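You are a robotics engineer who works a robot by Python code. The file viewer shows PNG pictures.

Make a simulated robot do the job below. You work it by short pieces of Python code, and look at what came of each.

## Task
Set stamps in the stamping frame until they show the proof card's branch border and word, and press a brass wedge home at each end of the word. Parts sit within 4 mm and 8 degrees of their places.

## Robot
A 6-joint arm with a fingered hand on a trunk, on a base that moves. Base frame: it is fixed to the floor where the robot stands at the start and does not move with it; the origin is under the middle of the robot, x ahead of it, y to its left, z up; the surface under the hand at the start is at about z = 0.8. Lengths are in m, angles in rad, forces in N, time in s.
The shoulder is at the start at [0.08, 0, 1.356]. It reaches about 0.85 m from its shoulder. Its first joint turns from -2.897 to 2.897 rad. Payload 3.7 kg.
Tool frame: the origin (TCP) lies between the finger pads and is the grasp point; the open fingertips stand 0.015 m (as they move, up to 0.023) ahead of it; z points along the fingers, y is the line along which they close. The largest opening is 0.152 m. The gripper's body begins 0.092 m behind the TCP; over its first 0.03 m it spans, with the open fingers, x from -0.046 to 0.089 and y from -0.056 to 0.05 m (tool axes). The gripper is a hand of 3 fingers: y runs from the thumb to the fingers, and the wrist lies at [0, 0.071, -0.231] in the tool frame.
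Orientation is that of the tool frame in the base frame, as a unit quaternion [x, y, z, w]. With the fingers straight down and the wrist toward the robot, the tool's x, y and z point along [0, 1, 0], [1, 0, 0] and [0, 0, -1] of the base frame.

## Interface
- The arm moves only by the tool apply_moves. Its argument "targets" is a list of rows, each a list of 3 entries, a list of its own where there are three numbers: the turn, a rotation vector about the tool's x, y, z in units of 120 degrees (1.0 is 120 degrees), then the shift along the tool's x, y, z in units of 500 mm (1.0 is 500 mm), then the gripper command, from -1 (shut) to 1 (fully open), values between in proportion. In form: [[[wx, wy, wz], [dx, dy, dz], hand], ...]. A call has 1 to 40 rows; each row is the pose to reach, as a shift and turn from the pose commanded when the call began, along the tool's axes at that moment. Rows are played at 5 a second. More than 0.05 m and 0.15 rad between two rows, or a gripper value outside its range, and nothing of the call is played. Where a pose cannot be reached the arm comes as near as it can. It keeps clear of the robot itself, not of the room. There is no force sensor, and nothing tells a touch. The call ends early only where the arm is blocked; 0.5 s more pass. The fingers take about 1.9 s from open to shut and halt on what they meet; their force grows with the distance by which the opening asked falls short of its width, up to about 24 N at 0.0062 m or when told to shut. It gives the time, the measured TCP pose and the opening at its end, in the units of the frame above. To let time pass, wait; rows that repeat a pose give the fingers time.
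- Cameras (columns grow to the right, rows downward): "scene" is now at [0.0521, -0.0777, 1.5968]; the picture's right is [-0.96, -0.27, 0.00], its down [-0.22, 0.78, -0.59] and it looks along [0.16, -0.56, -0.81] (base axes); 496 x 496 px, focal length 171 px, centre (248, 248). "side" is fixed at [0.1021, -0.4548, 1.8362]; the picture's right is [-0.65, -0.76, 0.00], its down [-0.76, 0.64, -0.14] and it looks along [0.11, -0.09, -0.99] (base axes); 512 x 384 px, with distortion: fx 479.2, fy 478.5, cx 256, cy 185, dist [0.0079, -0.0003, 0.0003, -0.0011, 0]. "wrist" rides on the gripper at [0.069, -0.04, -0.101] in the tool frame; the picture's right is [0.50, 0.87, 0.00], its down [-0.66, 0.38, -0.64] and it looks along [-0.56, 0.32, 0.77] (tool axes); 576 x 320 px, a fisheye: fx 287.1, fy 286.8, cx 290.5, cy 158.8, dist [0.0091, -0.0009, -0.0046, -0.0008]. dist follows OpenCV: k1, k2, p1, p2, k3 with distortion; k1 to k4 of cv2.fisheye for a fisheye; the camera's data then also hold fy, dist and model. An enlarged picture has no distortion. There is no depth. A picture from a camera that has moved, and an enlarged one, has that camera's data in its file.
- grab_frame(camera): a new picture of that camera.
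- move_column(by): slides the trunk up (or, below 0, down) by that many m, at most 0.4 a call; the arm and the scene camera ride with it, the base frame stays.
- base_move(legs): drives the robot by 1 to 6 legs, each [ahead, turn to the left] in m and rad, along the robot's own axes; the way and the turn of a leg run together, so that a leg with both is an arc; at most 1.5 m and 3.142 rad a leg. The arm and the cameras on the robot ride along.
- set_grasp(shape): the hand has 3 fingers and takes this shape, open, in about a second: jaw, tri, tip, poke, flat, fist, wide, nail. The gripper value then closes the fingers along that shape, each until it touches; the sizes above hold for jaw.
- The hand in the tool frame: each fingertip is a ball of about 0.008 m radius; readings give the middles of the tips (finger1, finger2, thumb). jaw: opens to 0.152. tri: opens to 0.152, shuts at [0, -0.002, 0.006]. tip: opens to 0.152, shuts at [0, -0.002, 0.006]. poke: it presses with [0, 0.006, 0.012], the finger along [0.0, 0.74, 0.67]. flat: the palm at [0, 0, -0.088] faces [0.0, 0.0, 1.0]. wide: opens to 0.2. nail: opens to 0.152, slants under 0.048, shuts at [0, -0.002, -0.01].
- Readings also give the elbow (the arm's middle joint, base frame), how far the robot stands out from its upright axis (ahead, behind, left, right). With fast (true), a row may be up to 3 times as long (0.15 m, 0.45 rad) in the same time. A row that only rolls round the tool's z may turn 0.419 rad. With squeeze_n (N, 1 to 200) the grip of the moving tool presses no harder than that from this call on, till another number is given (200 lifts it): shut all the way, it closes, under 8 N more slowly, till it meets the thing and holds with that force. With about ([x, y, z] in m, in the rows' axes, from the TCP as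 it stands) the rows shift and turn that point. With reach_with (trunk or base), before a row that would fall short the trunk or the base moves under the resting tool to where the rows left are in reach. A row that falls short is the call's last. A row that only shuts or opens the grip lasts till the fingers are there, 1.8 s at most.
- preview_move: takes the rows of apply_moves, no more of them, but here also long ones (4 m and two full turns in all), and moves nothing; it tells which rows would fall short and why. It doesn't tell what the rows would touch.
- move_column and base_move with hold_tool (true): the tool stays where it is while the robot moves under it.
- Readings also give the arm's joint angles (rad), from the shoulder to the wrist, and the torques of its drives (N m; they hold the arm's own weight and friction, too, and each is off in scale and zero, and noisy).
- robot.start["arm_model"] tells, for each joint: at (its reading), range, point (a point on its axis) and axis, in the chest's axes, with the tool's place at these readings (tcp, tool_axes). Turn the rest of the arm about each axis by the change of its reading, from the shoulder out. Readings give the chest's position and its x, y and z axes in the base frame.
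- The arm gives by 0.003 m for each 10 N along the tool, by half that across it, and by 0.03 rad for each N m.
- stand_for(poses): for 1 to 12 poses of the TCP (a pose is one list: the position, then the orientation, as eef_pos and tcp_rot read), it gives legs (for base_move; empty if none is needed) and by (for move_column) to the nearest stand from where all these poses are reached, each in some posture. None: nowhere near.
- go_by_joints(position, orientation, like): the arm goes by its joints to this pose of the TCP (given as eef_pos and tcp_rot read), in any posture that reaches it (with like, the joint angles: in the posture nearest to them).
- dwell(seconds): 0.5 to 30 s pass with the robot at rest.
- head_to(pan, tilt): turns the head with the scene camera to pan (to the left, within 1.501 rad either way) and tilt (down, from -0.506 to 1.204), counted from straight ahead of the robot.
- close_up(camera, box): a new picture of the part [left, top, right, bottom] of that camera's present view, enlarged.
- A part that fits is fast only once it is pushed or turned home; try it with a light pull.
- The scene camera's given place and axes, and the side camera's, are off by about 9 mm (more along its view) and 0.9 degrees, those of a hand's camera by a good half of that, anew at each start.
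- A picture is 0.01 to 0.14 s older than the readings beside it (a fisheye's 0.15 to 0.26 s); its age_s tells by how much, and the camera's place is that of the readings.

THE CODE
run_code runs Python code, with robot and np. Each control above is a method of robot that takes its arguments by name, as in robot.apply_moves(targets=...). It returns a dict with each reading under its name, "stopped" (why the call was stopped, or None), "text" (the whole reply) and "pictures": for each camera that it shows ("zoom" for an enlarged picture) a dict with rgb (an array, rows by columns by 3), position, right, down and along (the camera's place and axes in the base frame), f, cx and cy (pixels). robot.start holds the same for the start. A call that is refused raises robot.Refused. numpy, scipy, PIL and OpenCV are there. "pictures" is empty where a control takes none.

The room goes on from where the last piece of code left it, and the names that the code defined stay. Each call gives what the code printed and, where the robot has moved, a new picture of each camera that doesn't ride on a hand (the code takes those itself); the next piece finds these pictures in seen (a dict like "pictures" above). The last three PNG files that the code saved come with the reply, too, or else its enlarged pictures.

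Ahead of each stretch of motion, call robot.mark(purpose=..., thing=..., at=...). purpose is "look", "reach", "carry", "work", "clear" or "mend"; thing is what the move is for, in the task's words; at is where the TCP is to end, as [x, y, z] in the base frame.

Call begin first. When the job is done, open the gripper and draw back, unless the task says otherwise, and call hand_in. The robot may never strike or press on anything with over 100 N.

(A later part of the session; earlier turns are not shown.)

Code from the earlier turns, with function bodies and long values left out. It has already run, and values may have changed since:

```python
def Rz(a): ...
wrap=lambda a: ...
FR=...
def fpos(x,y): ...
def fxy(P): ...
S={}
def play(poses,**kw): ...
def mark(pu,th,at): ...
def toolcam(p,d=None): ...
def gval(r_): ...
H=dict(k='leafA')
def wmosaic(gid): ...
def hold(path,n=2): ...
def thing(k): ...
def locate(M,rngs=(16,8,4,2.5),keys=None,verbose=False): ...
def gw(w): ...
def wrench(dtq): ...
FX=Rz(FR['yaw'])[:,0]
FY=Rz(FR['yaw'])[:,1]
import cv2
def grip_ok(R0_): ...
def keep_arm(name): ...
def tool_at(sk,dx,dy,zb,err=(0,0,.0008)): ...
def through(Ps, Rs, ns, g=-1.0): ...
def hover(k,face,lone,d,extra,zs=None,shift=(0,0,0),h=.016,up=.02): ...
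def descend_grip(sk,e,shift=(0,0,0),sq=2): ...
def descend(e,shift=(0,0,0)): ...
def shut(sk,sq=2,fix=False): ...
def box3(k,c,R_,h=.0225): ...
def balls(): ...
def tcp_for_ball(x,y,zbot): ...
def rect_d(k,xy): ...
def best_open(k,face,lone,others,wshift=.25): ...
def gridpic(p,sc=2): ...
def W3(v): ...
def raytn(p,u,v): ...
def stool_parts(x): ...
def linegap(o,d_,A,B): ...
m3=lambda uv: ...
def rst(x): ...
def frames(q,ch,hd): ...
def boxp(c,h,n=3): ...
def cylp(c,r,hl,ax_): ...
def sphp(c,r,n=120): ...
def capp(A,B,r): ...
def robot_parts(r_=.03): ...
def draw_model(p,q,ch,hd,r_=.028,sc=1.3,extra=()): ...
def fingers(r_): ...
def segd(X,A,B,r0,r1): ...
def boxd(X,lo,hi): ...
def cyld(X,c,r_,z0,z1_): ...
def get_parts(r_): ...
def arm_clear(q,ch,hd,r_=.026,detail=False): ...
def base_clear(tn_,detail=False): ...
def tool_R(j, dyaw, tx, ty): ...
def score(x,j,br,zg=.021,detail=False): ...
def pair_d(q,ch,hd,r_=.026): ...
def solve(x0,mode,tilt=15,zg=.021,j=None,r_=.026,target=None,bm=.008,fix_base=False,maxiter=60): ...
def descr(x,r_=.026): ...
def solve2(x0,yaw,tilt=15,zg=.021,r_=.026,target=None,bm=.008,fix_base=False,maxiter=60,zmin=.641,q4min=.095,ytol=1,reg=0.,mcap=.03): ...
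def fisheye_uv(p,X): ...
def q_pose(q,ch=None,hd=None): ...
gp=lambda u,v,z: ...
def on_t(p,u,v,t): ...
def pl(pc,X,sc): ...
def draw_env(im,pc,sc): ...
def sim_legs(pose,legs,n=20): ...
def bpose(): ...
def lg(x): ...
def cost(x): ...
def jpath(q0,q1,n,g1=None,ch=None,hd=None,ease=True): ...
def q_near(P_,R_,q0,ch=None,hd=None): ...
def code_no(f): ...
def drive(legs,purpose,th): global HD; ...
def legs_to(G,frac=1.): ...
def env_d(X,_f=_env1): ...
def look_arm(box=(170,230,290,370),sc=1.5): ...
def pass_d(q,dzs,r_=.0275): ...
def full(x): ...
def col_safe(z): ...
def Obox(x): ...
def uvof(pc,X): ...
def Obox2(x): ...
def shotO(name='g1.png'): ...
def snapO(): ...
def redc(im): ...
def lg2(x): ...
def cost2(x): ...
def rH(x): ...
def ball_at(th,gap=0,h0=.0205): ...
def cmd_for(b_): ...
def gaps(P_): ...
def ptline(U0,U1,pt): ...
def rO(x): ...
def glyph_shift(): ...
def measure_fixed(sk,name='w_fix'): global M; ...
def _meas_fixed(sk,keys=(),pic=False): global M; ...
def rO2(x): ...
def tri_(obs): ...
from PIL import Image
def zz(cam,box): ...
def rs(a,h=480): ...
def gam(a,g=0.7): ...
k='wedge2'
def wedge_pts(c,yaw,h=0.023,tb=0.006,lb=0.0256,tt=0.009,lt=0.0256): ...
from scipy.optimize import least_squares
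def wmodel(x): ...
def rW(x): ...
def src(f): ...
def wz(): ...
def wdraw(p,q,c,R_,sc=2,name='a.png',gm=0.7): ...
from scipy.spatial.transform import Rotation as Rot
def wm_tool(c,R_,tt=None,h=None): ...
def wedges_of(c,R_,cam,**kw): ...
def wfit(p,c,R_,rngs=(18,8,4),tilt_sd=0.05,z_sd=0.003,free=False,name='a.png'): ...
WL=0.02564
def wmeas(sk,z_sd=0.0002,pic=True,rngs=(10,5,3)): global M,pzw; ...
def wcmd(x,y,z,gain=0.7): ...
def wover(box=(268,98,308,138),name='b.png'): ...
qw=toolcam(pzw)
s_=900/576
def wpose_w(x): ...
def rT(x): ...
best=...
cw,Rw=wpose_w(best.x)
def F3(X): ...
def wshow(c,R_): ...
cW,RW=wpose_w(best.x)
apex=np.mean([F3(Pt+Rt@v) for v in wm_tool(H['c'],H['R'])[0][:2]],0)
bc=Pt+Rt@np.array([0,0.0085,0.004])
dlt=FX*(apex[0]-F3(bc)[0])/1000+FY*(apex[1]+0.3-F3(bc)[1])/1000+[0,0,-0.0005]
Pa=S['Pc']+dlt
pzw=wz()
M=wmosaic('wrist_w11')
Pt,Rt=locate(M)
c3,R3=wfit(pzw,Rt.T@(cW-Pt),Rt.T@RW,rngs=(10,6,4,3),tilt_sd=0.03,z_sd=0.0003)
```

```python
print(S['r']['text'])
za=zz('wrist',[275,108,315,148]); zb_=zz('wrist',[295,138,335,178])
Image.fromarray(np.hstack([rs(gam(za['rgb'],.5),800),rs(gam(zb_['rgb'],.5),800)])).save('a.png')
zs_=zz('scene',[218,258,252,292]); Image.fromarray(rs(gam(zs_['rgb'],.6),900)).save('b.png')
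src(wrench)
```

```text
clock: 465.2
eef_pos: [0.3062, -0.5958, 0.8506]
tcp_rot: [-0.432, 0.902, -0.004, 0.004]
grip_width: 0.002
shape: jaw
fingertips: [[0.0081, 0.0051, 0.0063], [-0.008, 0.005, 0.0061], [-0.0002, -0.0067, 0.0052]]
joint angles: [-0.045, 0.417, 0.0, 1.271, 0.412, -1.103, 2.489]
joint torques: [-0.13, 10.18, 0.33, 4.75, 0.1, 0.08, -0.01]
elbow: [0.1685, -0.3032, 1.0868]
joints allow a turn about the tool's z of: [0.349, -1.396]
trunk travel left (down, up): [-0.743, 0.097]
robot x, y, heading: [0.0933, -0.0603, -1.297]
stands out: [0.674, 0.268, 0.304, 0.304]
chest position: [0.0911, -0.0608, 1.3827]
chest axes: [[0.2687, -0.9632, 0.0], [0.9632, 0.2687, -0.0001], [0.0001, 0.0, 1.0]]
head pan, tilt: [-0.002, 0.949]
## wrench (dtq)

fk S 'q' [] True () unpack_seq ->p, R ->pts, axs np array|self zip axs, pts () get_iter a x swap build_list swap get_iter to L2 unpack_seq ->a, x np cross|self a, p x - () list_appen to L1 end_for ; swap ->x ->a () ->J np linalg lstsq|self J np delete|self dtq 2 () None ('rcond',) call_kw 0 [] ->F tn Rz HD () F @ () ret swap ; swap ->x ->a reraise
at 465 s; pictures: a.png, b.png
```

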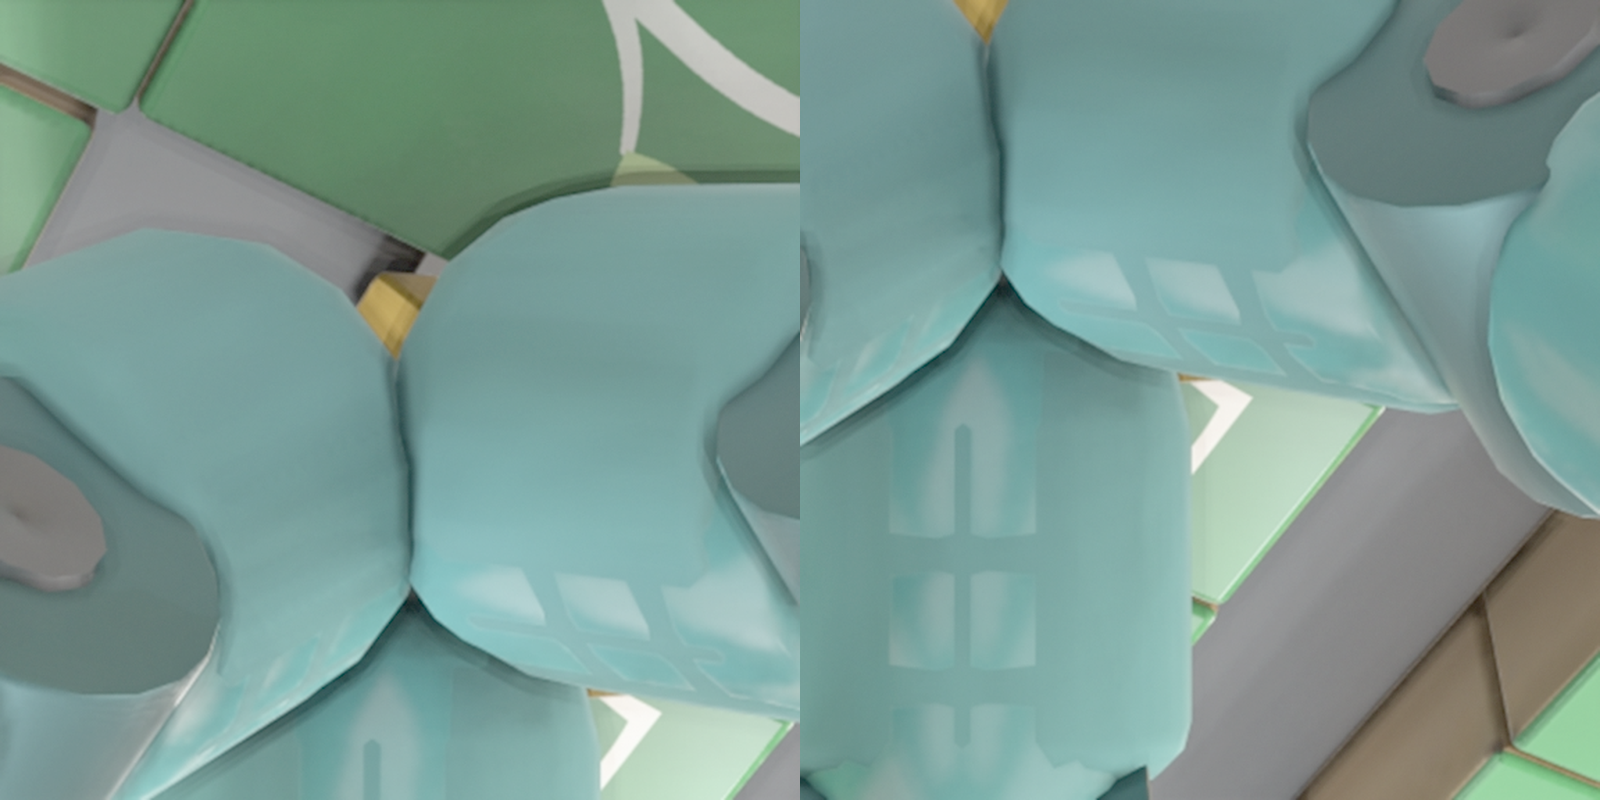

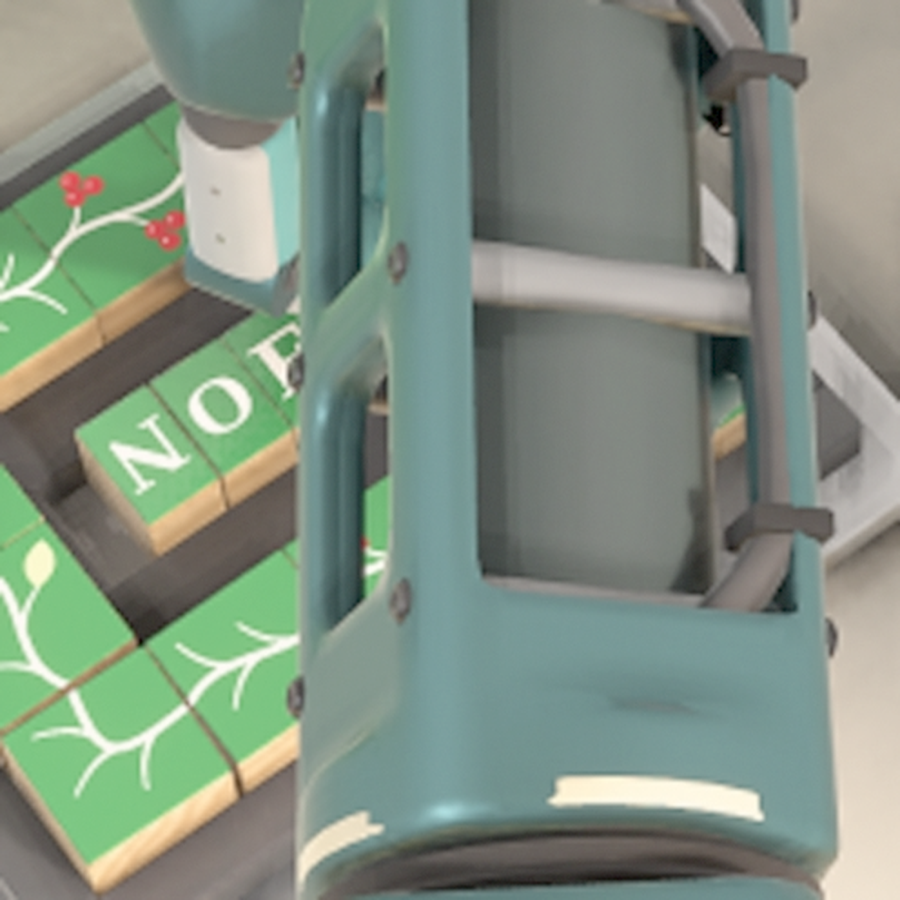

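```python
Pa=S['Pc']+[0,0,0.004]
mark('mend',thing(k),Pa)
play(hold(through([Pa],[S['Rc']],[3]),2))
za=zz('wrist',[275,108,315,148]); zb_=zz('wrist',[295,138,335,178])
Image.fromarray(np.hstack([rs(gam(za['rgb'],.5),800),rs(gam(zb_['rgb'],.5),800)])).save('a.png')
```

```text
t 466.3 P [ 0.3057 -0.596   0.8537] err mm [-1.5 -2.4  0.7] rot err deg [ 0.38 -0.11 -0.23] q [-0.045  0.414  0.     1.288  0.408 -1.117  2.496] zs 1.3826 w 0.0019 tip r [9.6 9.4 6.7] z [6.3 6.1 5.2]
at 466 s; pictures: scene, side, a.png
```

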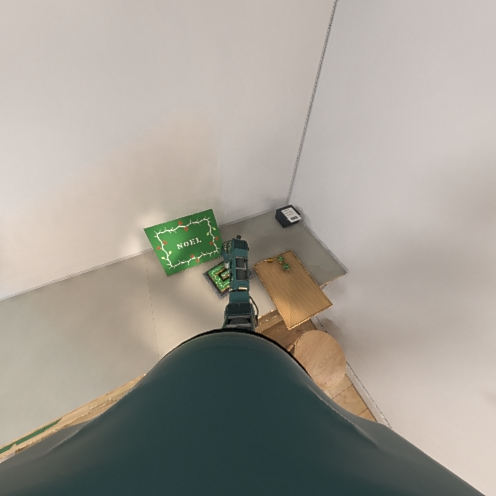

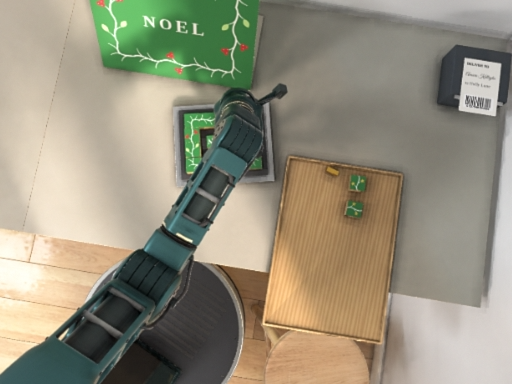

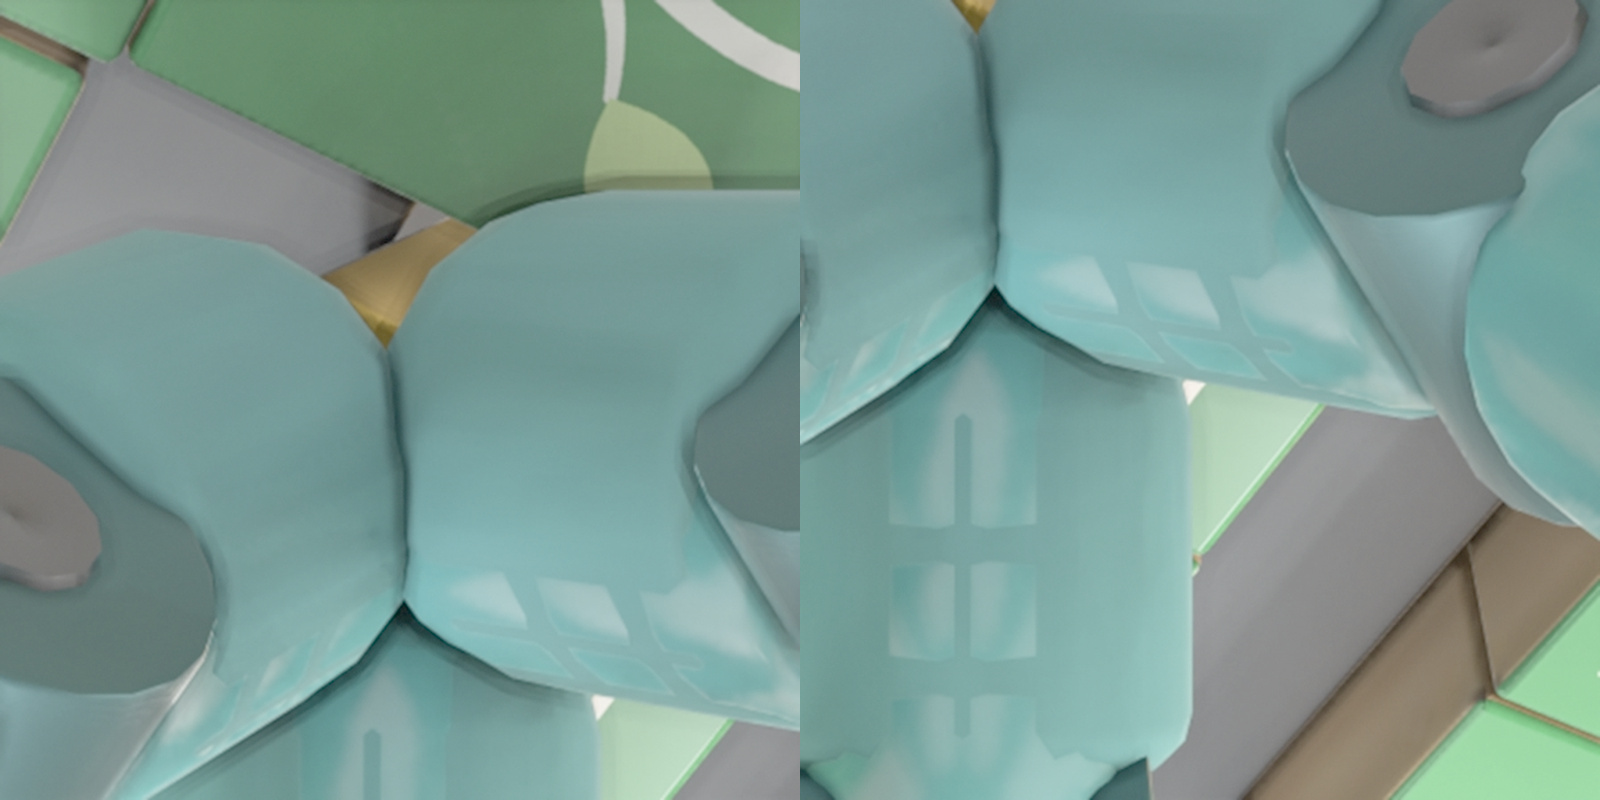

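```python
M=wmosaic('wrist_w12'); Pt,Rt=locate(M)
print(np.round(F3(Pt),1),'tips',np.round([F3(Pt+Rt@v) for v in S['tips']],1).tolist())
pz5=zz('wrist',[265,98,335,168]); q5=toolcam(pz5)
def wpose_T(xT,yT,zT,th):
    Rw=Rz(FR['yaw']+np.pi)@Rot.from_rotvec([-np.radians(th),0,0]).as_matrix()
    Tw=fpos(xT/1000,yT/1000)+[0,0,FR['zw']+zT/1000]
    cw=Tw+Rw@np.array([0,WL/2,0]); return Rt.T@(cw-Pt),Rt.T@Rw
def ov(p,q,poses,sc=1.4):
    o=cv2.resize(gam(p['rgb'],.5),None,fx=sc,fy=sc,interpolation=cv2.INTER_CUBIC)
    for (c,R_),col in zip(poses,[(255,0,255),(0,0,255),(255,0,0),(255,255,255)]):
        V,E=wedges_of(c,R_,q['position']); U=uvof(q,V)*sc
        for (a,b) in E: cv2.line(o,tuple(np.round(U[a]*16).astype(int).tolist()),tuple(np.round(U[b]*16).astype(int).tolist()),col,1,cv2.LINE_AA,4)
    return o
A_=wpose_T(39.2,4.7,23.7,51); wshow(*A_)
B_=wpose_T(39.2,-2.3,20.5,60); wshow(*B_)
Image.fromarray(np.hstack([ov(pz5,q5,[A_]),ov(pz5,q5,[B_])])).save('a.png')
```

```text
locate 37 of 37 rms 0.55 sd mm [0.06 0.07 0.09]
[39.2 13.8 29.8] tips [[47.1, 8.4, 23.5], [31.0, 9.1, 23.7], [39.2, 20.5, 24.7]]
top [[43.5, 4.7, 23.7], [34.9, 4.7, 23.7], [34.9, -11.4, 3.8], [43.5, -11.4, 3.8]]
knee [[43.5, 16.8, 13.9], [34.9, 16.8, 13.9], [34.9, 0.7, -6.0], [43.5, 0.7, -6.0]]
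foot [[42.1, 21.5, 10.1], [36.4, 21.5, 10.1], [36.3, 5.4, -9.8], [42.0, 5.4, -9.8]]
top [[43.5, -2.3, 20.5], [34.9, -2.3, 20.5], [34.9, -15.1, -1.7], [43.5, -15.1, -1.7]]
knee [[43.5, 11.2, 12.7], [34.9, 11.2, 12.7], [34.9, -1.6, -9.5], [43.5, -1.6, -9.5]]
foot [[42.0, 16.4, 9.7], [36.4, 16.4, 9.7], [36.4, 3.6, -12.5], [42.1, 3.6, -12.5]]
at 466 s; pictures: a.png
```

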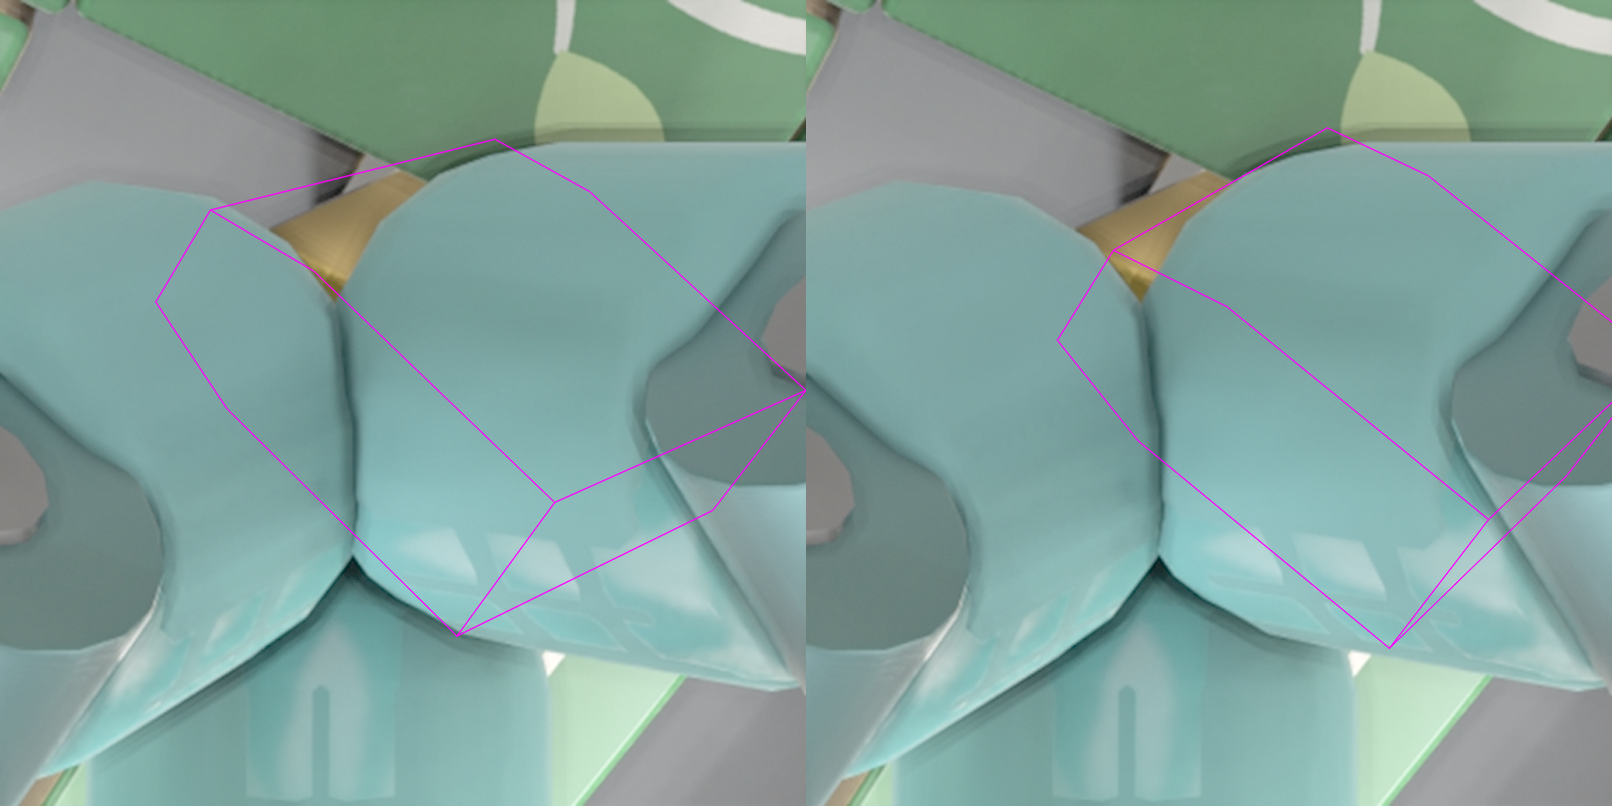

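```python
pz6=zz('wrist',[286,114,304,132]); q6=toolcam(pz6)
Image.fromarray(cv2.resize(gam(pz6['rgb'],.5),None,fx=1.5,fy=1.5,interpolation=cv2.INTER_CUBIC)).save('a.png')
print(S['r']['text'])
```

```text
clock: 466.3
eef_pos: [0.3057, -0.596, 0.8537]
tcp_rot: [-0.432, 0.902, -0.003, 0.004]
grip_width: 0.0019
shape: jaw
fingertips: [[0.0081, 0.0051, 0.0063], [-0.008, 0.005, 0.0061], [-0.0002, -0.0067, 0.0052]]
joint angles: [-0.045, 0.414, 0.0, 1.288, 0.408, -1.117, 2.496]
joint torques: [-0.71, 11.08, 0.58, 5.53, 0.25, 0.45, -0.05]
elbow: [0.1678, -0.2985, 1.084]
joints allow a turn about the tool's z of: [0.349, -1.571]
trunk travel left (down, up): [-0.743, 0.097]
robot x, y, heading: [0.0932, -0.0603, -1.297]
stands out: [0.673, 0.268, 0.304, 0.304]
chest position: [0.0911, -0.0609, 1.3826]
chest axes: [[0.2686, -0.9632, -0.0001], [0.9632, 0.2686, 0.0], [0.0, -0.0001, 1.0]]
head pan, tilt: [-0.002, 0.949]
at 466 s; pictures: a.png
```

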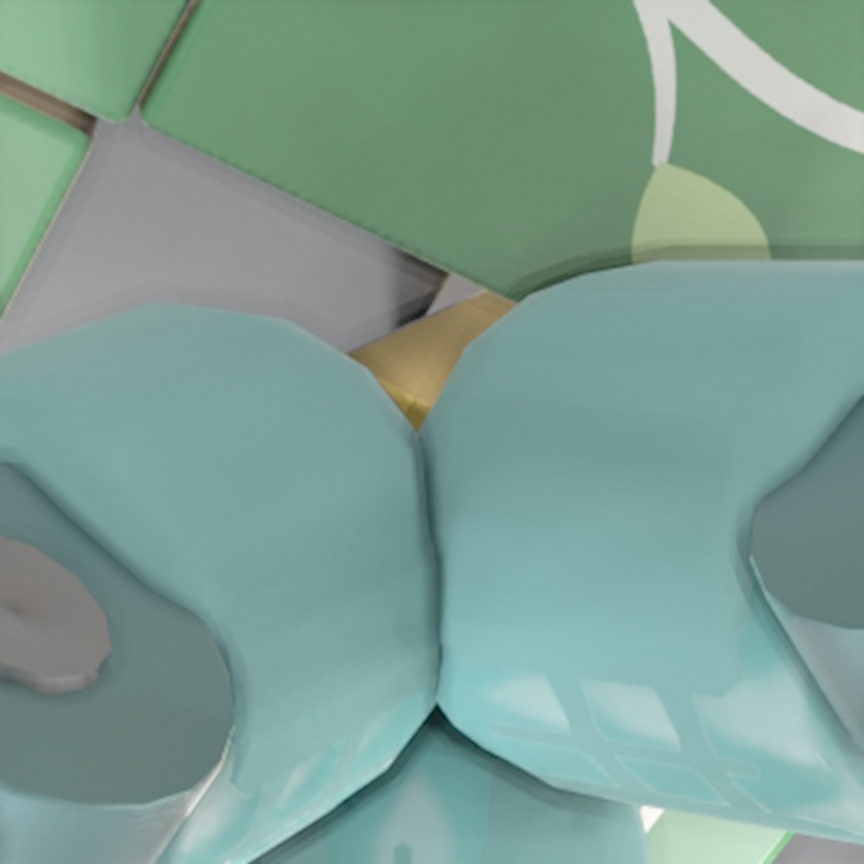

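```python
def r2(x,xT):
    t,kn,b=[uvof(q6,a)*1.5 for a in wm_tool(*wpose_T(xT,*x))]
    return np.array([ptline(b[0],b[3],np.array([346,355.])),ptline(b[0],b[3],np.array([487,290.])),ptline(b[0],kn[0],np.array([380,380.]))*.5,ptline(b[0],kn[0],np.array([428,405.]))*.5])
for xT in (38.5,39.2,39.9):
    s=least_squares(r2,[2,22,56],args=(xT,)); print(xT,np.round(s.x,1),np.round(s.fun,1)); wshow(*wpose_T(xT,*s.x))
```

```text
38.5 [ 0.2 20.4 57.6] [-0.  0.  0. -0.]
top [[42.8, 0.2, 20.4], [34.2, 0.2, 20.4], [34.2, -13.5, -1.2], [42.8, -13.5, -1.2]]
knee [[42.8, 13.4, 12.1], [34.2, 13.4, 12.1], [34.2, -0.3, -9.6], [42.8, -0.3, -9.6]]
foot [[41.3, 18.5, 8.9], [35.6, 18.5, 8.9], [35.6, 4.8, -12.8], [41.3, 4.8, -12.8]]
39.2 [ 0.6 21.7 57.6] [-0.  0.  0. -0.]
top [[43.5, 0.6, 21.7], [34.9, 0.6, 21.7], [34.9, -13.1, 0.0], [43.5, -13.1, 0.0]]
knee [[43.5, 13.7, 13.3], [34.9, 13.7, 13.3], [34.9, 0.0, -8.3], [43.5, 0.0, -8.3]]
foot [[42.0, 18.8, 10.1], [36.4, 18.8, 10.1], [36.4, 5.1, -11.5], [42.1, 5.1, -11.5]]
39.9 [ 0.9 23.  57.6] [-0.  0.  0. -0.]
top [[44.2, 0.9, 23.0], [35.6, 0.9, 23.0], [35.6, -12.8, 1.3], [44.2, -12.8, 1.3]]
knee [[44.2, 14.1, 14.6], [35.6, 14.1, 14.6], [35.6, 0.4, -7.0], [44.2, 0.4, -7.0]]
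foot [[42.7, 19.2, 11.4], [37.0, 19.2, 11.4], [37.1, 5.4, -10.3], [42.8, 5.4, -10.3]]
at 466 s; pictures: none, as the robot has not moved
```

```python
tc=F3(Pt); print(tc)
def tcmd(x,y,z): 
    t=F3(Pt); return S['Pc']+FX*(x-t[0])/1000+FY*(y-t[1])/1000+[0,0,(z-t[2])/1000]
Ps=[tcmd(39.2,13.8,31.3),tcmd(39.2,8.6,30.5),tcmd(39.2,8.4,26.7)]
path=through(Ps,[S['Rc']]*3,[3,3,4],g=gw(0.019))
path=[(p[0],p[1],gw(0.019)) for p in path]
mark('mend',thing(k),Ps[-1])
play(hold(path,3))
pzw=wz(); M=wmosaic('wrist_w13'); Pt,Rt=locate(M)
c3,R3=wfit(pzw,*wpose_T(39.2,0.6,21.7,57.6),rngs=(14,8,4,3),tilt_sd=1,z_sd=0.0004); wshow(c3,R3)
print('tcp',np.round(F3(Pt),1),'tips',np.round([F3(Pt+Rt@v) for v in S['tips']],1).tolist())
```

```text
[39.2059 13.7591 29.8211]
t 469.7 P [ 0.3017 -0.5922  0.8503] err mm [-1.2 -1.8  0.4] rot err deg [ 0.38 -0.11 -0.23] q [-0.037  0.398  0.     1.302  0.414 -1.117  2.487] zs 1.3826 w 0.0188 tip r [18.4 18.1 19. ] z [5.6 6.6 6.1]
locate 40 of 40 rms 0.63 sd mm [0.06 0.06 0.08]
wedge in hand mm [ 1.18 15.71 15.77] tilt deg [-1.56 47.72] yaw 173.36 n 60 med 0.77 sd [0.29 0.16 0.44] [0.48 0.43 0.82] 
top [[41.2, -0.4, 22.0], [32.8, -1.1, 20.1], [38.5, -15.0, -0.7], [46.9, -14.4, 1.2]]
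knee [[42.1, 12.6, 13.5], [33.7, 12.0, 11.6], [39.4, -2.0, -9.2], [47.8, -1.3, -7.3]]
foot [[41.0, 17.5, 9.9], [35.5, 17.1, 8.7], [41.1, 3.2, -12.1], [46.7, 3.6, -10.9]]
tcp [39.3  7.9 26.6] tips [[55.0, -1.7, 20.8], [23.1, -0.2, 20.0], [39.4, 26.9, 20.6]]
at 470 s; pictures: scene, side, a.png
```

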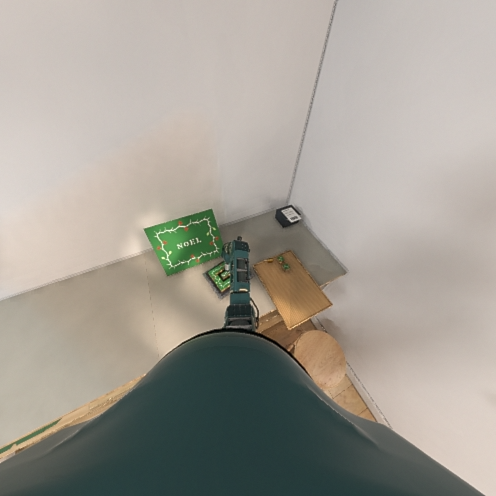

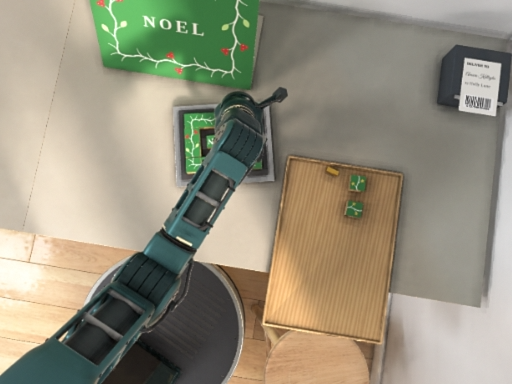

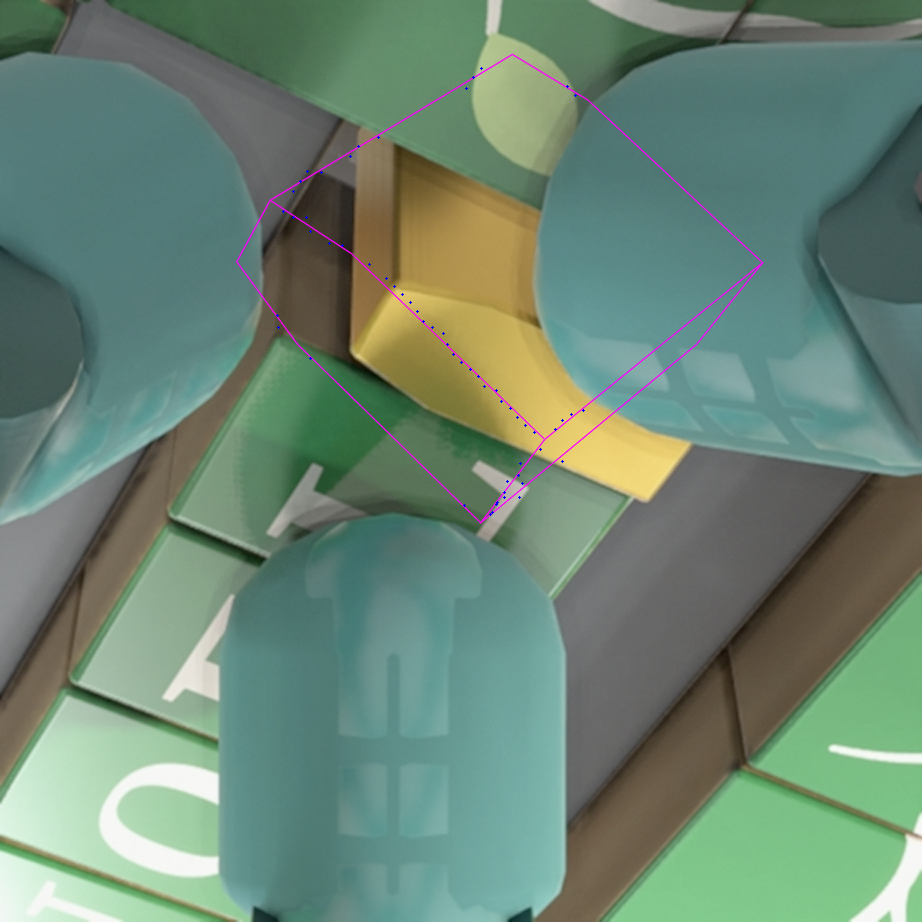

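```python
c3,R3=wfit(pzw,*wpose_T(39.2,-13.4,14.8,90),rngs=(25,14,8,4,3),tilt_sd=0.02,z_sd=0.002); wshow(c3,R3)
zc_=zz('wrist',[220,60,380,220]); Image.fromarray(rs(gam(zc_['rgb'],0.6),900)).save('b.png')
print(robot.start.keys())
```

```text
wedge in hand mm [ 4.28 17.71 21.6 ] tilt deg [ 0.14 57.2 ] yaw -179.69 n 89 med 0.37 sd [0.22 0.13 0.37] [0.29 0.28 0.28] 
top [[45.3, -10.7, 18.1], [36.8, -10.4, 16.9], [40.3, -8.8, -8.5], [48.9, -9.2, -7.3]]
knee [[45.9, 4.8, 19.1], [37.3, 5.2, 17.9], [40.9, 6.7, -7.4], [49.4, 6.3, -6.3]]
foot [[44.7, 10.9, 19.3], [39.0, 11.1, 18.5], [42.5, 12.6, -6.8], [48.2, 12.4, -6.1]]
dict_keys(['stopped', 'text', 'clock', 'eef_pos', 'tcp_rot', 'grip_width', 'shape', 'fingertips', 'joint angles', 'joint torques', 'elbow', 'trunk travel left (down, up)', 'robot x, y, heading', 'stands out', 'chest position', 'chest axes', 'head pan, tilt', 'pictures', 'arm_model'])
at 470 s; pictures: a.png, b.png
```

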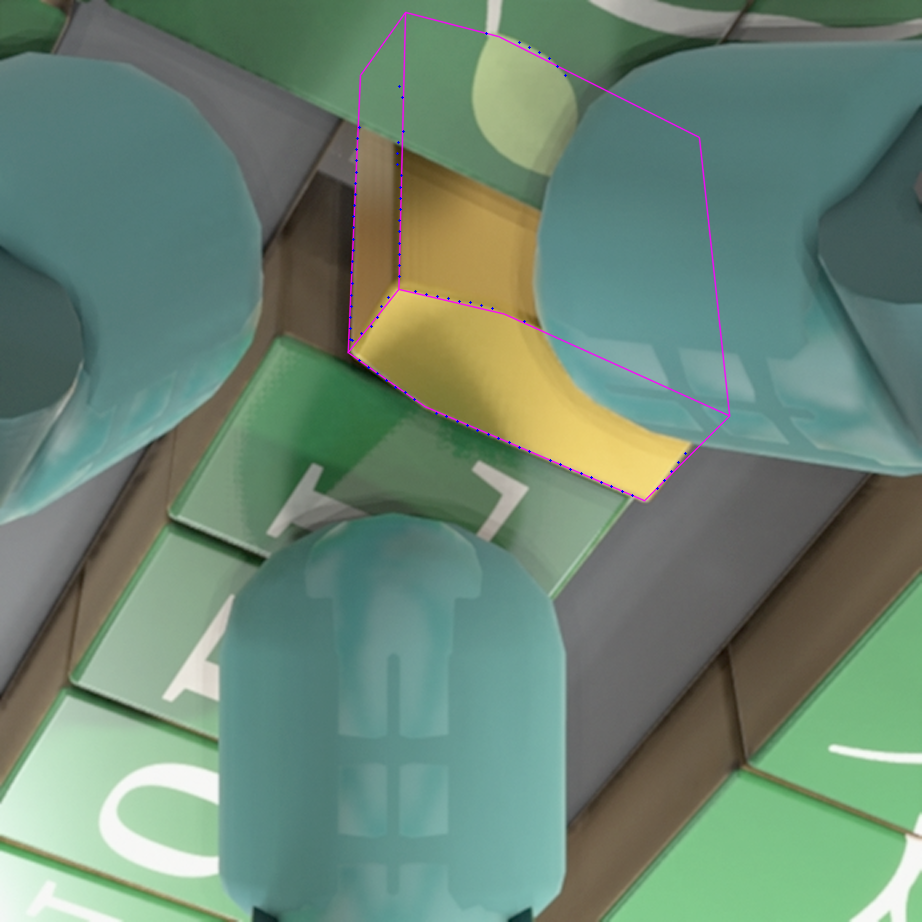

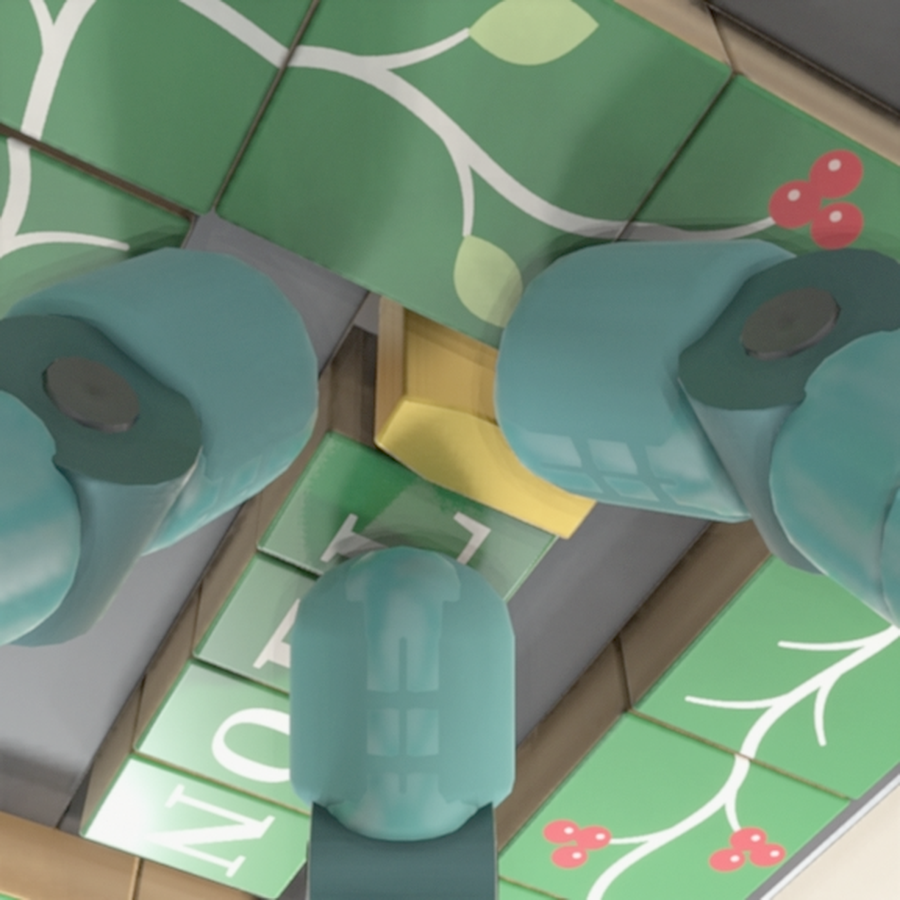

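```python
qw=toolcam(pzw)
def r3(x,free):
    c,R_=wpose_T(x[0],x[1],x[2],x[3])
    t,kn,b=[uvof(qw,a)*1.6 for a in wm_tool(c,R_)]
    return np.r_[b[0]-(398,288),b[1]-(351,354),t[1]-(647,502),ptline(t[0],t[1],np.array([690,443.])),ptline(b[1],b[2],np.array([358,135.])),ptline(b[0],b[3],np.array([396,150.]))*.5,ptline(t[1],kn[1],np.array([480,432.])),(x[2]-14.8)*free]
for free in (0.0,5):
    s=least_squares(r3,[39.2,-12,14.8,90],args=(free,)); print(np.round(s.x,2),np.round(s.fun,1))
wshow(*wpose_T(*s.x)); WT=s.x.copy()
Image.fromarray(ov(pzw,qw,[wpose_T(*s.x)],sc=1.6)).save('a.png')
```

```text
[ 38.21 -12.62  12.68  90.54] [-0.  -2.5  2.   1.2 -2.3  0.7  1.2  1.  -0.5 -0.  -0. ]
[ 39.18 -12.04  14.19  90.52] [-1.1 -4.2  0.4  0.5 -0.1  2.   3.8  2.3 -0.1  0.3 -3. ]
top [[43.5, -12.0, 14.2], [34.9, -12.0, 14.2], [34.9, -11.8, -11.4], [43.5, -11.8, -11.4]]
knee [[43.5, 3.6, 14.3], [34.9, 3.6, 14.3], [34.9, 3.8, -11.3], [43.5, 3.8, -11.3]]
foot [[42.0, 9.6, 14.4], [36.3, 9.6, 14.4], [36.3, 9.8, -11.3], [42.0, 9.8, -11.3]]
at 470 s; pictures: a.png
```

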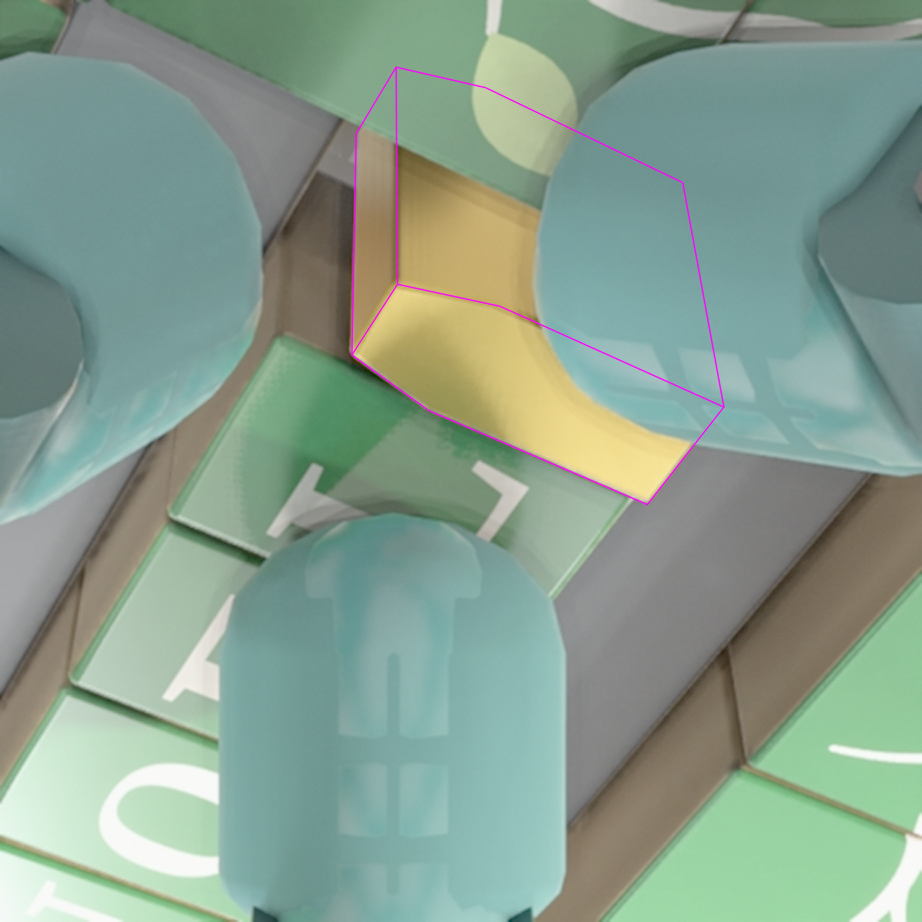

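```python
import math
def sim2(state,ball,dur,mu,muf,Rb,pin=None,dt=4e-4,rec=None):
    # mm, N, kg ; state=(y,z,th of CoM; th = lean, ccw)
    m=0.04e-3; I=m*96; g=9810; Lh=12.9; ht=10.5; hb=11.5; ZF=-11.3; HW=13.45
    y,z,th=state; vy=vz=w=0.; tang={}; Fmax=0; tq=0; hist=[]
    loc=[(Lh,ht),(-Lh,ht),(-Lh,-hb),(Lh,-hb)]
    for i in range(int(dur/dt)):
        t=i*dt; c,s=math.cos(th),math.sin(th); Fy=0;Fz=-m*g;T=0; cons=[]
        for j,(a,b) in enumerate(loc):
            py,pz=y+c*a-s*b,z+s*a+c*b
            if pz<ZF: cons.append((('f',j),py,pz,0,1,ZF-pz,0,0,mu,8))
            if pz<0 and abs(py)>HW:
                if -pz<abs(py)-HW: cons.append((('t',j),py,pz,0,1,-pz,0,0,mu,8))
                else: cons.append((('w',j),py,pz,-math.copysign(1,py),0,abs(py)-HW,0,0,mu,8))
        for ey in (-HW,HW):
            a=c*(ey-y)+s*(-z); b=-s*(ey-y)+c*(-z)
            if abs(a)<Lh and -hb<b<ht:
                d,na,nb=min((Lh-a,-1,0),(Lh+a,1,0),(ht-b,0,-1),(b+hb,0,1))
                cons.append((('e',ey),ey,0,c*na-s*nb,s*na+c*nb,d,0,0,mu,8))
        if ball:
            by,bz=ball(t); b2=ball(t+dt); bvy,bvz=(b2[0]-by)/dt,(b2[1]-bz)/dt
            a=c*(by-y)+s*(bz-z); b=-s*(by-y)+c*(bz-z); a1_=min(max(a,-Lh),Lh); b1=min(max(b,-hb),ht); d=math.hypot(a-a1_,b-b1)
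            if 1e-9<d<Rb:
                na,nb=(a1_-a)/d,(b1-b)/d
                cons.append((('b',),y+c*a1_-s*b1,z+s*a1_+c*b1,c*na-s*nb,s*na+c*nb,Rb-d,bvy,bvz,muf,2))
        nt={}
        for key,py,pz,ny,nz,d,oy,oz,mu_,kk in cons:
            ry,rz=py-y,pz-z; uy,uz=vy-w*rz-oy,vz+w*ry-oz
            N=max(0,kk*d-0.008*(uy*ny+uz*nz)); vt=-uy*nz+uz*ny
            e=tang.get(key,0)+vt*dt; f=-kk*e-0.004*vt
            if abs(f)>mu_*N: f=math.copysign(mu_*N,f); e=-f/kk
            nt[key]=e; fy,fz=N*ny-f*nz,N*nz+f*ny; Fy+=fy;Fz+=fz;T+=ry*fz-rz*fy
            if key==('b',): Fmax=max(Fmax,math.hypot(fy,fz))
        tang=nt
        if pin:
            r_=pin(t)
            if r_ is not None:
                (py0,pz0),(a,b),tmax=r_; ry,rz=c*a-s*b,s*a+c*b
                fy=2*(py0-y-ry)-0.006*(vy-w*rz); fz=2*(pz0-z-rz)-0.006*(vz+w*ry); Fy+=fy;Fz+=fz;T+=ry*fz-rz*fy
                tq=max(-tmax,min(tmax,tq-300*w*dt)); T+=tq-0.02*w; Fmax=max(Fmax,math.hypot(fy,fz))
        vy+=Fy/m*dt; vz+=Fz/m*dt; w+=T/I*dt; y+=vy*dt; z+=vz*dt; th+=w*dt
        if rec and i%int(rec/dt)==0: hist.append((round(t,2),round(math.degrees(th),1),round(y+c*Lh-s*ht,1),round(z+s*Lh+c*ht,1)))
    c,s=math.cos(th),math.sin(th)
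    return (y,z,th),(round(math.degrees(th),1),round(y+c*Lh-s*ht,1),round(z+s*Lh+c*ht,1),round(Fmax,1)),hist
def Tof(th):
    a=math.radians(th); return np.array([13.45-11.3/math.tan(a)+25.8*math.cos(a)-22*math.sin(a),-11.3+25.8*math.sin(a)+22*math.cos(a)])
def crank_path(dz0=3.9,bias=0.6,R_=8):
    off_=np.array([-math.sqrt(R_**2-dz0**2),dz0]); P=[np.array([-14,14.5])+off_,Tof(90)+off_+[0.2,0]]
    for th in (85,80,75,70,65,60,55,50,45,41): P.append(Tof(th)+off_+[0.2,-bias*min(1,(90-th)/20)])
    return np.array(P)
CP=crank_path(); print(np.round(CP,1).tolist())
def as_fn(P,v=7.0,err=(0,0)):
    ts=np.r_[0,np.cumsum(np.hypot(*np.diff(P,axis=0).T))]/v; ys=(P[:,0]+err[0]).tolist(); zs=(P[:,1]+err[1]).tolist(); ts=ts.tolist()
    import bisect
    def f(t):
        if t>=ts[-1]: return ys[-1],zs[-1]
        i=bisect.bisect_right(ts,t)-1; u=(t-ts[i])/(ts[i+1]-ts[i]); return ys[i]+u*(ys[i+1]-ys[i]),zs[i]+u*(zs[i+1]-zs[i])
    return f,ts[-1]
s0=(-12+10.5,-11.3+12.9,math.pi/2)
for mu in (0.08,0.2,0.4,0.7):
    for muf in (0.7,1.2):
        o=[]
        for Rb,sh in ((8,(0,0)),(10.7,(-1.65,2.3))):
            for e in ((0,0),(1,1),(-1,1),(1,-1),(-1,-1)):
                f,T_=as_fn(np.vstack([CP,CP[-1]+[-3,1]]),err=(e[0]+sh[0],e[1]+sh[1]),v=12); r_=sim2(s0,f,T_+0.3,mu,muf,Rb)[1]; o.append('%d/%.0f'%(r_[0],r_[3]))
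        print(mu,muf,o)
```

```text
[[-21.0, 18.4], [-15.3, 18.4], [-14.0, 20.1], [-12.5, 21.5], [-10.9, 22.8], [-9.3, 23.8], [-7.6, 24.7], [-6.0, 25.3], [-4.5, 25.8], [-3.1, 25.9], [-1.9, 25.8], [-1.3, 25.5]]
0.08 0.7 ['28/1', '28/1', '90/0', '28/3', '90/0', '28/1', '28/1', '90/0', '28/3', '90/0']
0.08 1.2 ['28/1', '28/1', '90/0', '28/3', '59/5', '28/1', '28/1', '90/0', '28/3', '90/0']
0.2 0.7 ['43/2', '38/1', '90/0', '40/4', '90/0', '42/2', '38/1', '90/0', '39/3', '90/0']
0.2 1.2 ['47/2', '38/1', '90/0', '41/4', '56/5', '42/2', '38/1', '90/0', '39/3', '90/0']
0.4 0.7 ['51/3', '45/2', '90/0', '49/5', '90/0', '90/0', '44/2', '90/0', '48/4', '90/0']
0.4 1.2 ['50/3', '45/2', '90/0', '49/5', '56/5', '50/3', '44/2', '90/0', '48/4', '57/5']
0.7 0.7 ['57/5', '57/5', '64/5', '48/4', '57/4', '57/5', '57/5', '64/5', '47/5', '58/5']
0.7 1.2 ['57/5', '57/5', '62/4', '55/6', '58/5', '57/5', '57/5', '63/4', '54/6', '58/5']
at 470 s; pictures: none, as the robot has not moved
```

```python
def evalp(P,errs=((0,0),(1,1),(-1,1),(1,-1),(-1,-1),(-1.8,0),(0,1.8))):
    for mu in (0.08,0.2,0.4):
        for muf in (0.7,1.2):
            o=[]
            for Rb,sh in ((8,(0,0)),(10.7,(-1.65,2.3))):
                for e in errs:
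                    f,T_=as_fn(np.vstack([P,P[-1]+[-5,0]]),err=(e[0]+sh[0],e[1]+sh[1]),v=12); r_=sim2(s0,f,T_+0.3,mu,muf,Rb)[1]; o.append('%d/%.0f'%(r_[0],r_[3]))
            print(mu,muf,' '.join(o))
CP=np.vstack([crank_path(bias=0.6)[:-2]+[0.4,0],[[-1.0,25.9],[0.5,25.7],[2.0,25.4]]])
print(np.round(CP,1).tolist()); evalp(CP)
```

```text
[[-20.6, 18.4], [-14.9, 18.4], [-13.6, 20.1], [-12.1, 21.5], [-10.5, 22.8], [-8.9, 23.8], [-7.2, 24.7], [-5.6, 25.3], [-4.1, 25.8], [-2.7, 25.9], [-1.0, 25.9], [0.5, 25.7], [2.0, 25.4]]
0.08 0.7 28/3 28/2 90/0 30/6 28/4 90/0 90/0 28/3 28/2 90/0 32/6 28/4 90/0 90/0
0.08 1.2 28/3 28/3 90/0 30/6 28/4 90/0 90/0 28/3 28/2 90/0 32/6 28/4 90/0 90/0
0.2 0.7 37/4 36/3 90/0 39/6 39/5 90/0 90/0 37/4 36/3 90/0 39/6 39/4 90/0 90/0
0.2 1.2 40/4 36/3 90/0 39/6 42/5 90/0 90/0 39/4 36/3 90/0 39/6 42/4 90/0 90/0
0.4 0.7 47/5 45/4 90/0 48/7 50/6 90/0 90/0 46/5 44/4 90/0 47/7 49/5 90/0 90/0
0.4 1.2 48/5 45/4 90/0 48/7 50/6 90/0 90/0 47/5 45/4 90/0 47/7 49/5 90/0 90/0
at 470 s; pictures: none, as the robot has not moved
```

```python
CP2=CP.copy(); CP2[2:]+=[0.6,-0.7]; CP2[1,0]+=0.8
print(np.round(CP2,1).tolist()); evalp(CP2)
CP3=np.vstack([[[-20,20.0],[-12.6,20.0],[-10.6,21.6],[-8.3,23.1],[-6.5,24.0],[-5,24.6]],CP2[8:]])
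print(np.round(CP3,1).tolist()); evalp(CP3)
```

```text
[[-20.6, 18.4], [-14.1, 18.4], [-13.0, 19.4], [-11.5, 20.8], [-9.9, 22.1], [-8.3, 23.1], [-6.6, 24.0], [-5.0, 24.6], [-3.5, 25.1], [-2.1, 25.2], [-0.4, 25.2], [1.1, 25.0], [2.6, 24.7]]
0.08 0.7 30/5 28/4 90/0 29/7 28/6 90/0 90/0 32/5 28/4 90/0 31/7 28/6 90/0 90/0
0.08 1.2 28/5 28/4 90/0 29/7 28/6 28/4 90/0 28/5 28/4 90/0 31/7 28/6 90/0 90/0
0.2 0.7 38/5 35/4 90/0 39/7 40/6 90/0 90/0 38/5 35/4 90/0 39/7 40/6 90/0 90/0
0.2 1.2 39/5 36/4 90/0 39/7 42/6 46/6 90/0 39/5 37/4 90/0 39/7 41/6 90/0 90/0
0.4 0.7 48/7 45/6 90/0 48/9 51/8 90/0 90/0 47/6 44/5 90/0 47/8 49/7 90/0 90/0
0.4 1.2 48/7 45/6 90/0 48/9 51/8 51/6 90/0 47/6 45/5 90/0 47/8 49/7 90/0 90/0
[[-20.0, 20.0], [-12.6, 20.0], [-10.6, 21.6], [-8.3, 23.1], [-6.5, 24.0], [-5.0, 24.6], [-3.5, 25.1], [-2.1, 25.2], [-0.4, 25.2], [1.1, 25.0], [2.6, 24.7]]
0.08 0.7 30/5 28/5 90/0 29/7 28/6 90/0 90/0 28/5 28/5 90/0 31/7 28/6 90/0 90/0
0.08 1.2 28/5 28/5 90/0 28/7 28/6 90/0 90/0 28/5 28/5 90/0 28/7 29/6 90/0 90/0
0.2 0.7 33/5 28/5 90/0 37/8 38/7 90/0 90/0 34/5 28/5 90/0 37/7 38/6 90/0 90/0
0.2 1.2 37/5 28/5 90/0 38/8 43/7 90/0 90/0 38/5 28/5 90/0 38/7 42/6 90/0 90/0
0.4 0.7 45/7 42/6 90/0 48/9 49/8 90/0 90/0 45/7 42/6 90/0 47/9 48/8 90/0 90/0
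0.4 1.2 47/7 45/6 90/0 48/9 51/8 90/0 90/0 47/7 44/6 90/0 47/9 49/8 90/0 90/0
at 470 s; pictures: none, as the robot has not moved
```

```python
CP4=np.array([[-20,19.9],[-11.3,19.9],[-9.3,21.0],[-7.2,22.5],[-4.8,23.9],[-2.1,24.9],[0.3,25.1],[2.6,24.8]])
evalp(CP4)
CP5=np.array([[-21,18.2],[-12.6,18.2],[-10.5,19.8],[-7.7,22.1],[-4.8,23.9],[-2.1,24.9],[0.3,25.1],[2.6,24.8]])
evalp(CP5)
```

```text
0.08 0.7 29/6 28/6 28/5 28/7 28/6 28/4 90/1 32/6 29/6 28/5 30/7 28/6 28/5 90/0
0.08 1.2 28/6 28/6 28/5 28/7 28/6 28/5 28/5 28/6 28/6 28/5 28/7 28/6 28/5 28/5
0.2 0.7 35/6 28/6 28/5 37/7 38/7 40/6 90/1 35/6 28/6 28/5 38/7 38/6 38/5 90/0
0.2 1.2 38/6 28/6 28/5 37/7 42/7 46/6 28/5 39/6 28/6 28/5 38/7 42/6 45/5 28/5
0.4 0.7 46/7 43/6 47/6 48/9 48/8 50/7 90/1 45/7 42/6 47/6 47/9 48/8 49/6 90/0
0.4 1.2 47/7 45/6 51/6 48/9 50/8 53/7 50/6 47/7 44/6 51/6 47/9 49/8 53/6 54/6
0.08 0.7 29/5 30/5 28/3 29/7 28/6 28/4 28/4 32/5 28/5 28/3 31/7 28/5 28/3 28/3
0.08 1.2 28/5 30/5 28/3 29/7 28/6 28/3 28/4 29/5 30/5 28/3 31/7 28/5 28/3 28/3
0.2 0.7 38/5 36/5 36/3 38/7 39/6 38/4 34/4 38/5 36/5 36/3 39/7 40/6 38/4 34/3
0.2 1.2 39/5 37/5 40/3 38/7 42/6 43/4 34/4 39/5 37/5 40/3 39/7 42/6 43/4 34/3
0.4 0.7 48/7 46/6 46/4 48/9 51/8 49/6 44/4 47/6 45/5 45/4 47/8 50/7 48/5 43/4
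0.4 1.2 48/7 46/6 48/4 48/9 51/8 51/6 46/4 47/6 45/5 48/4 47/8 50/7 50/5 46/4
at 470 s; pictures: none, as the robot has not moved
```

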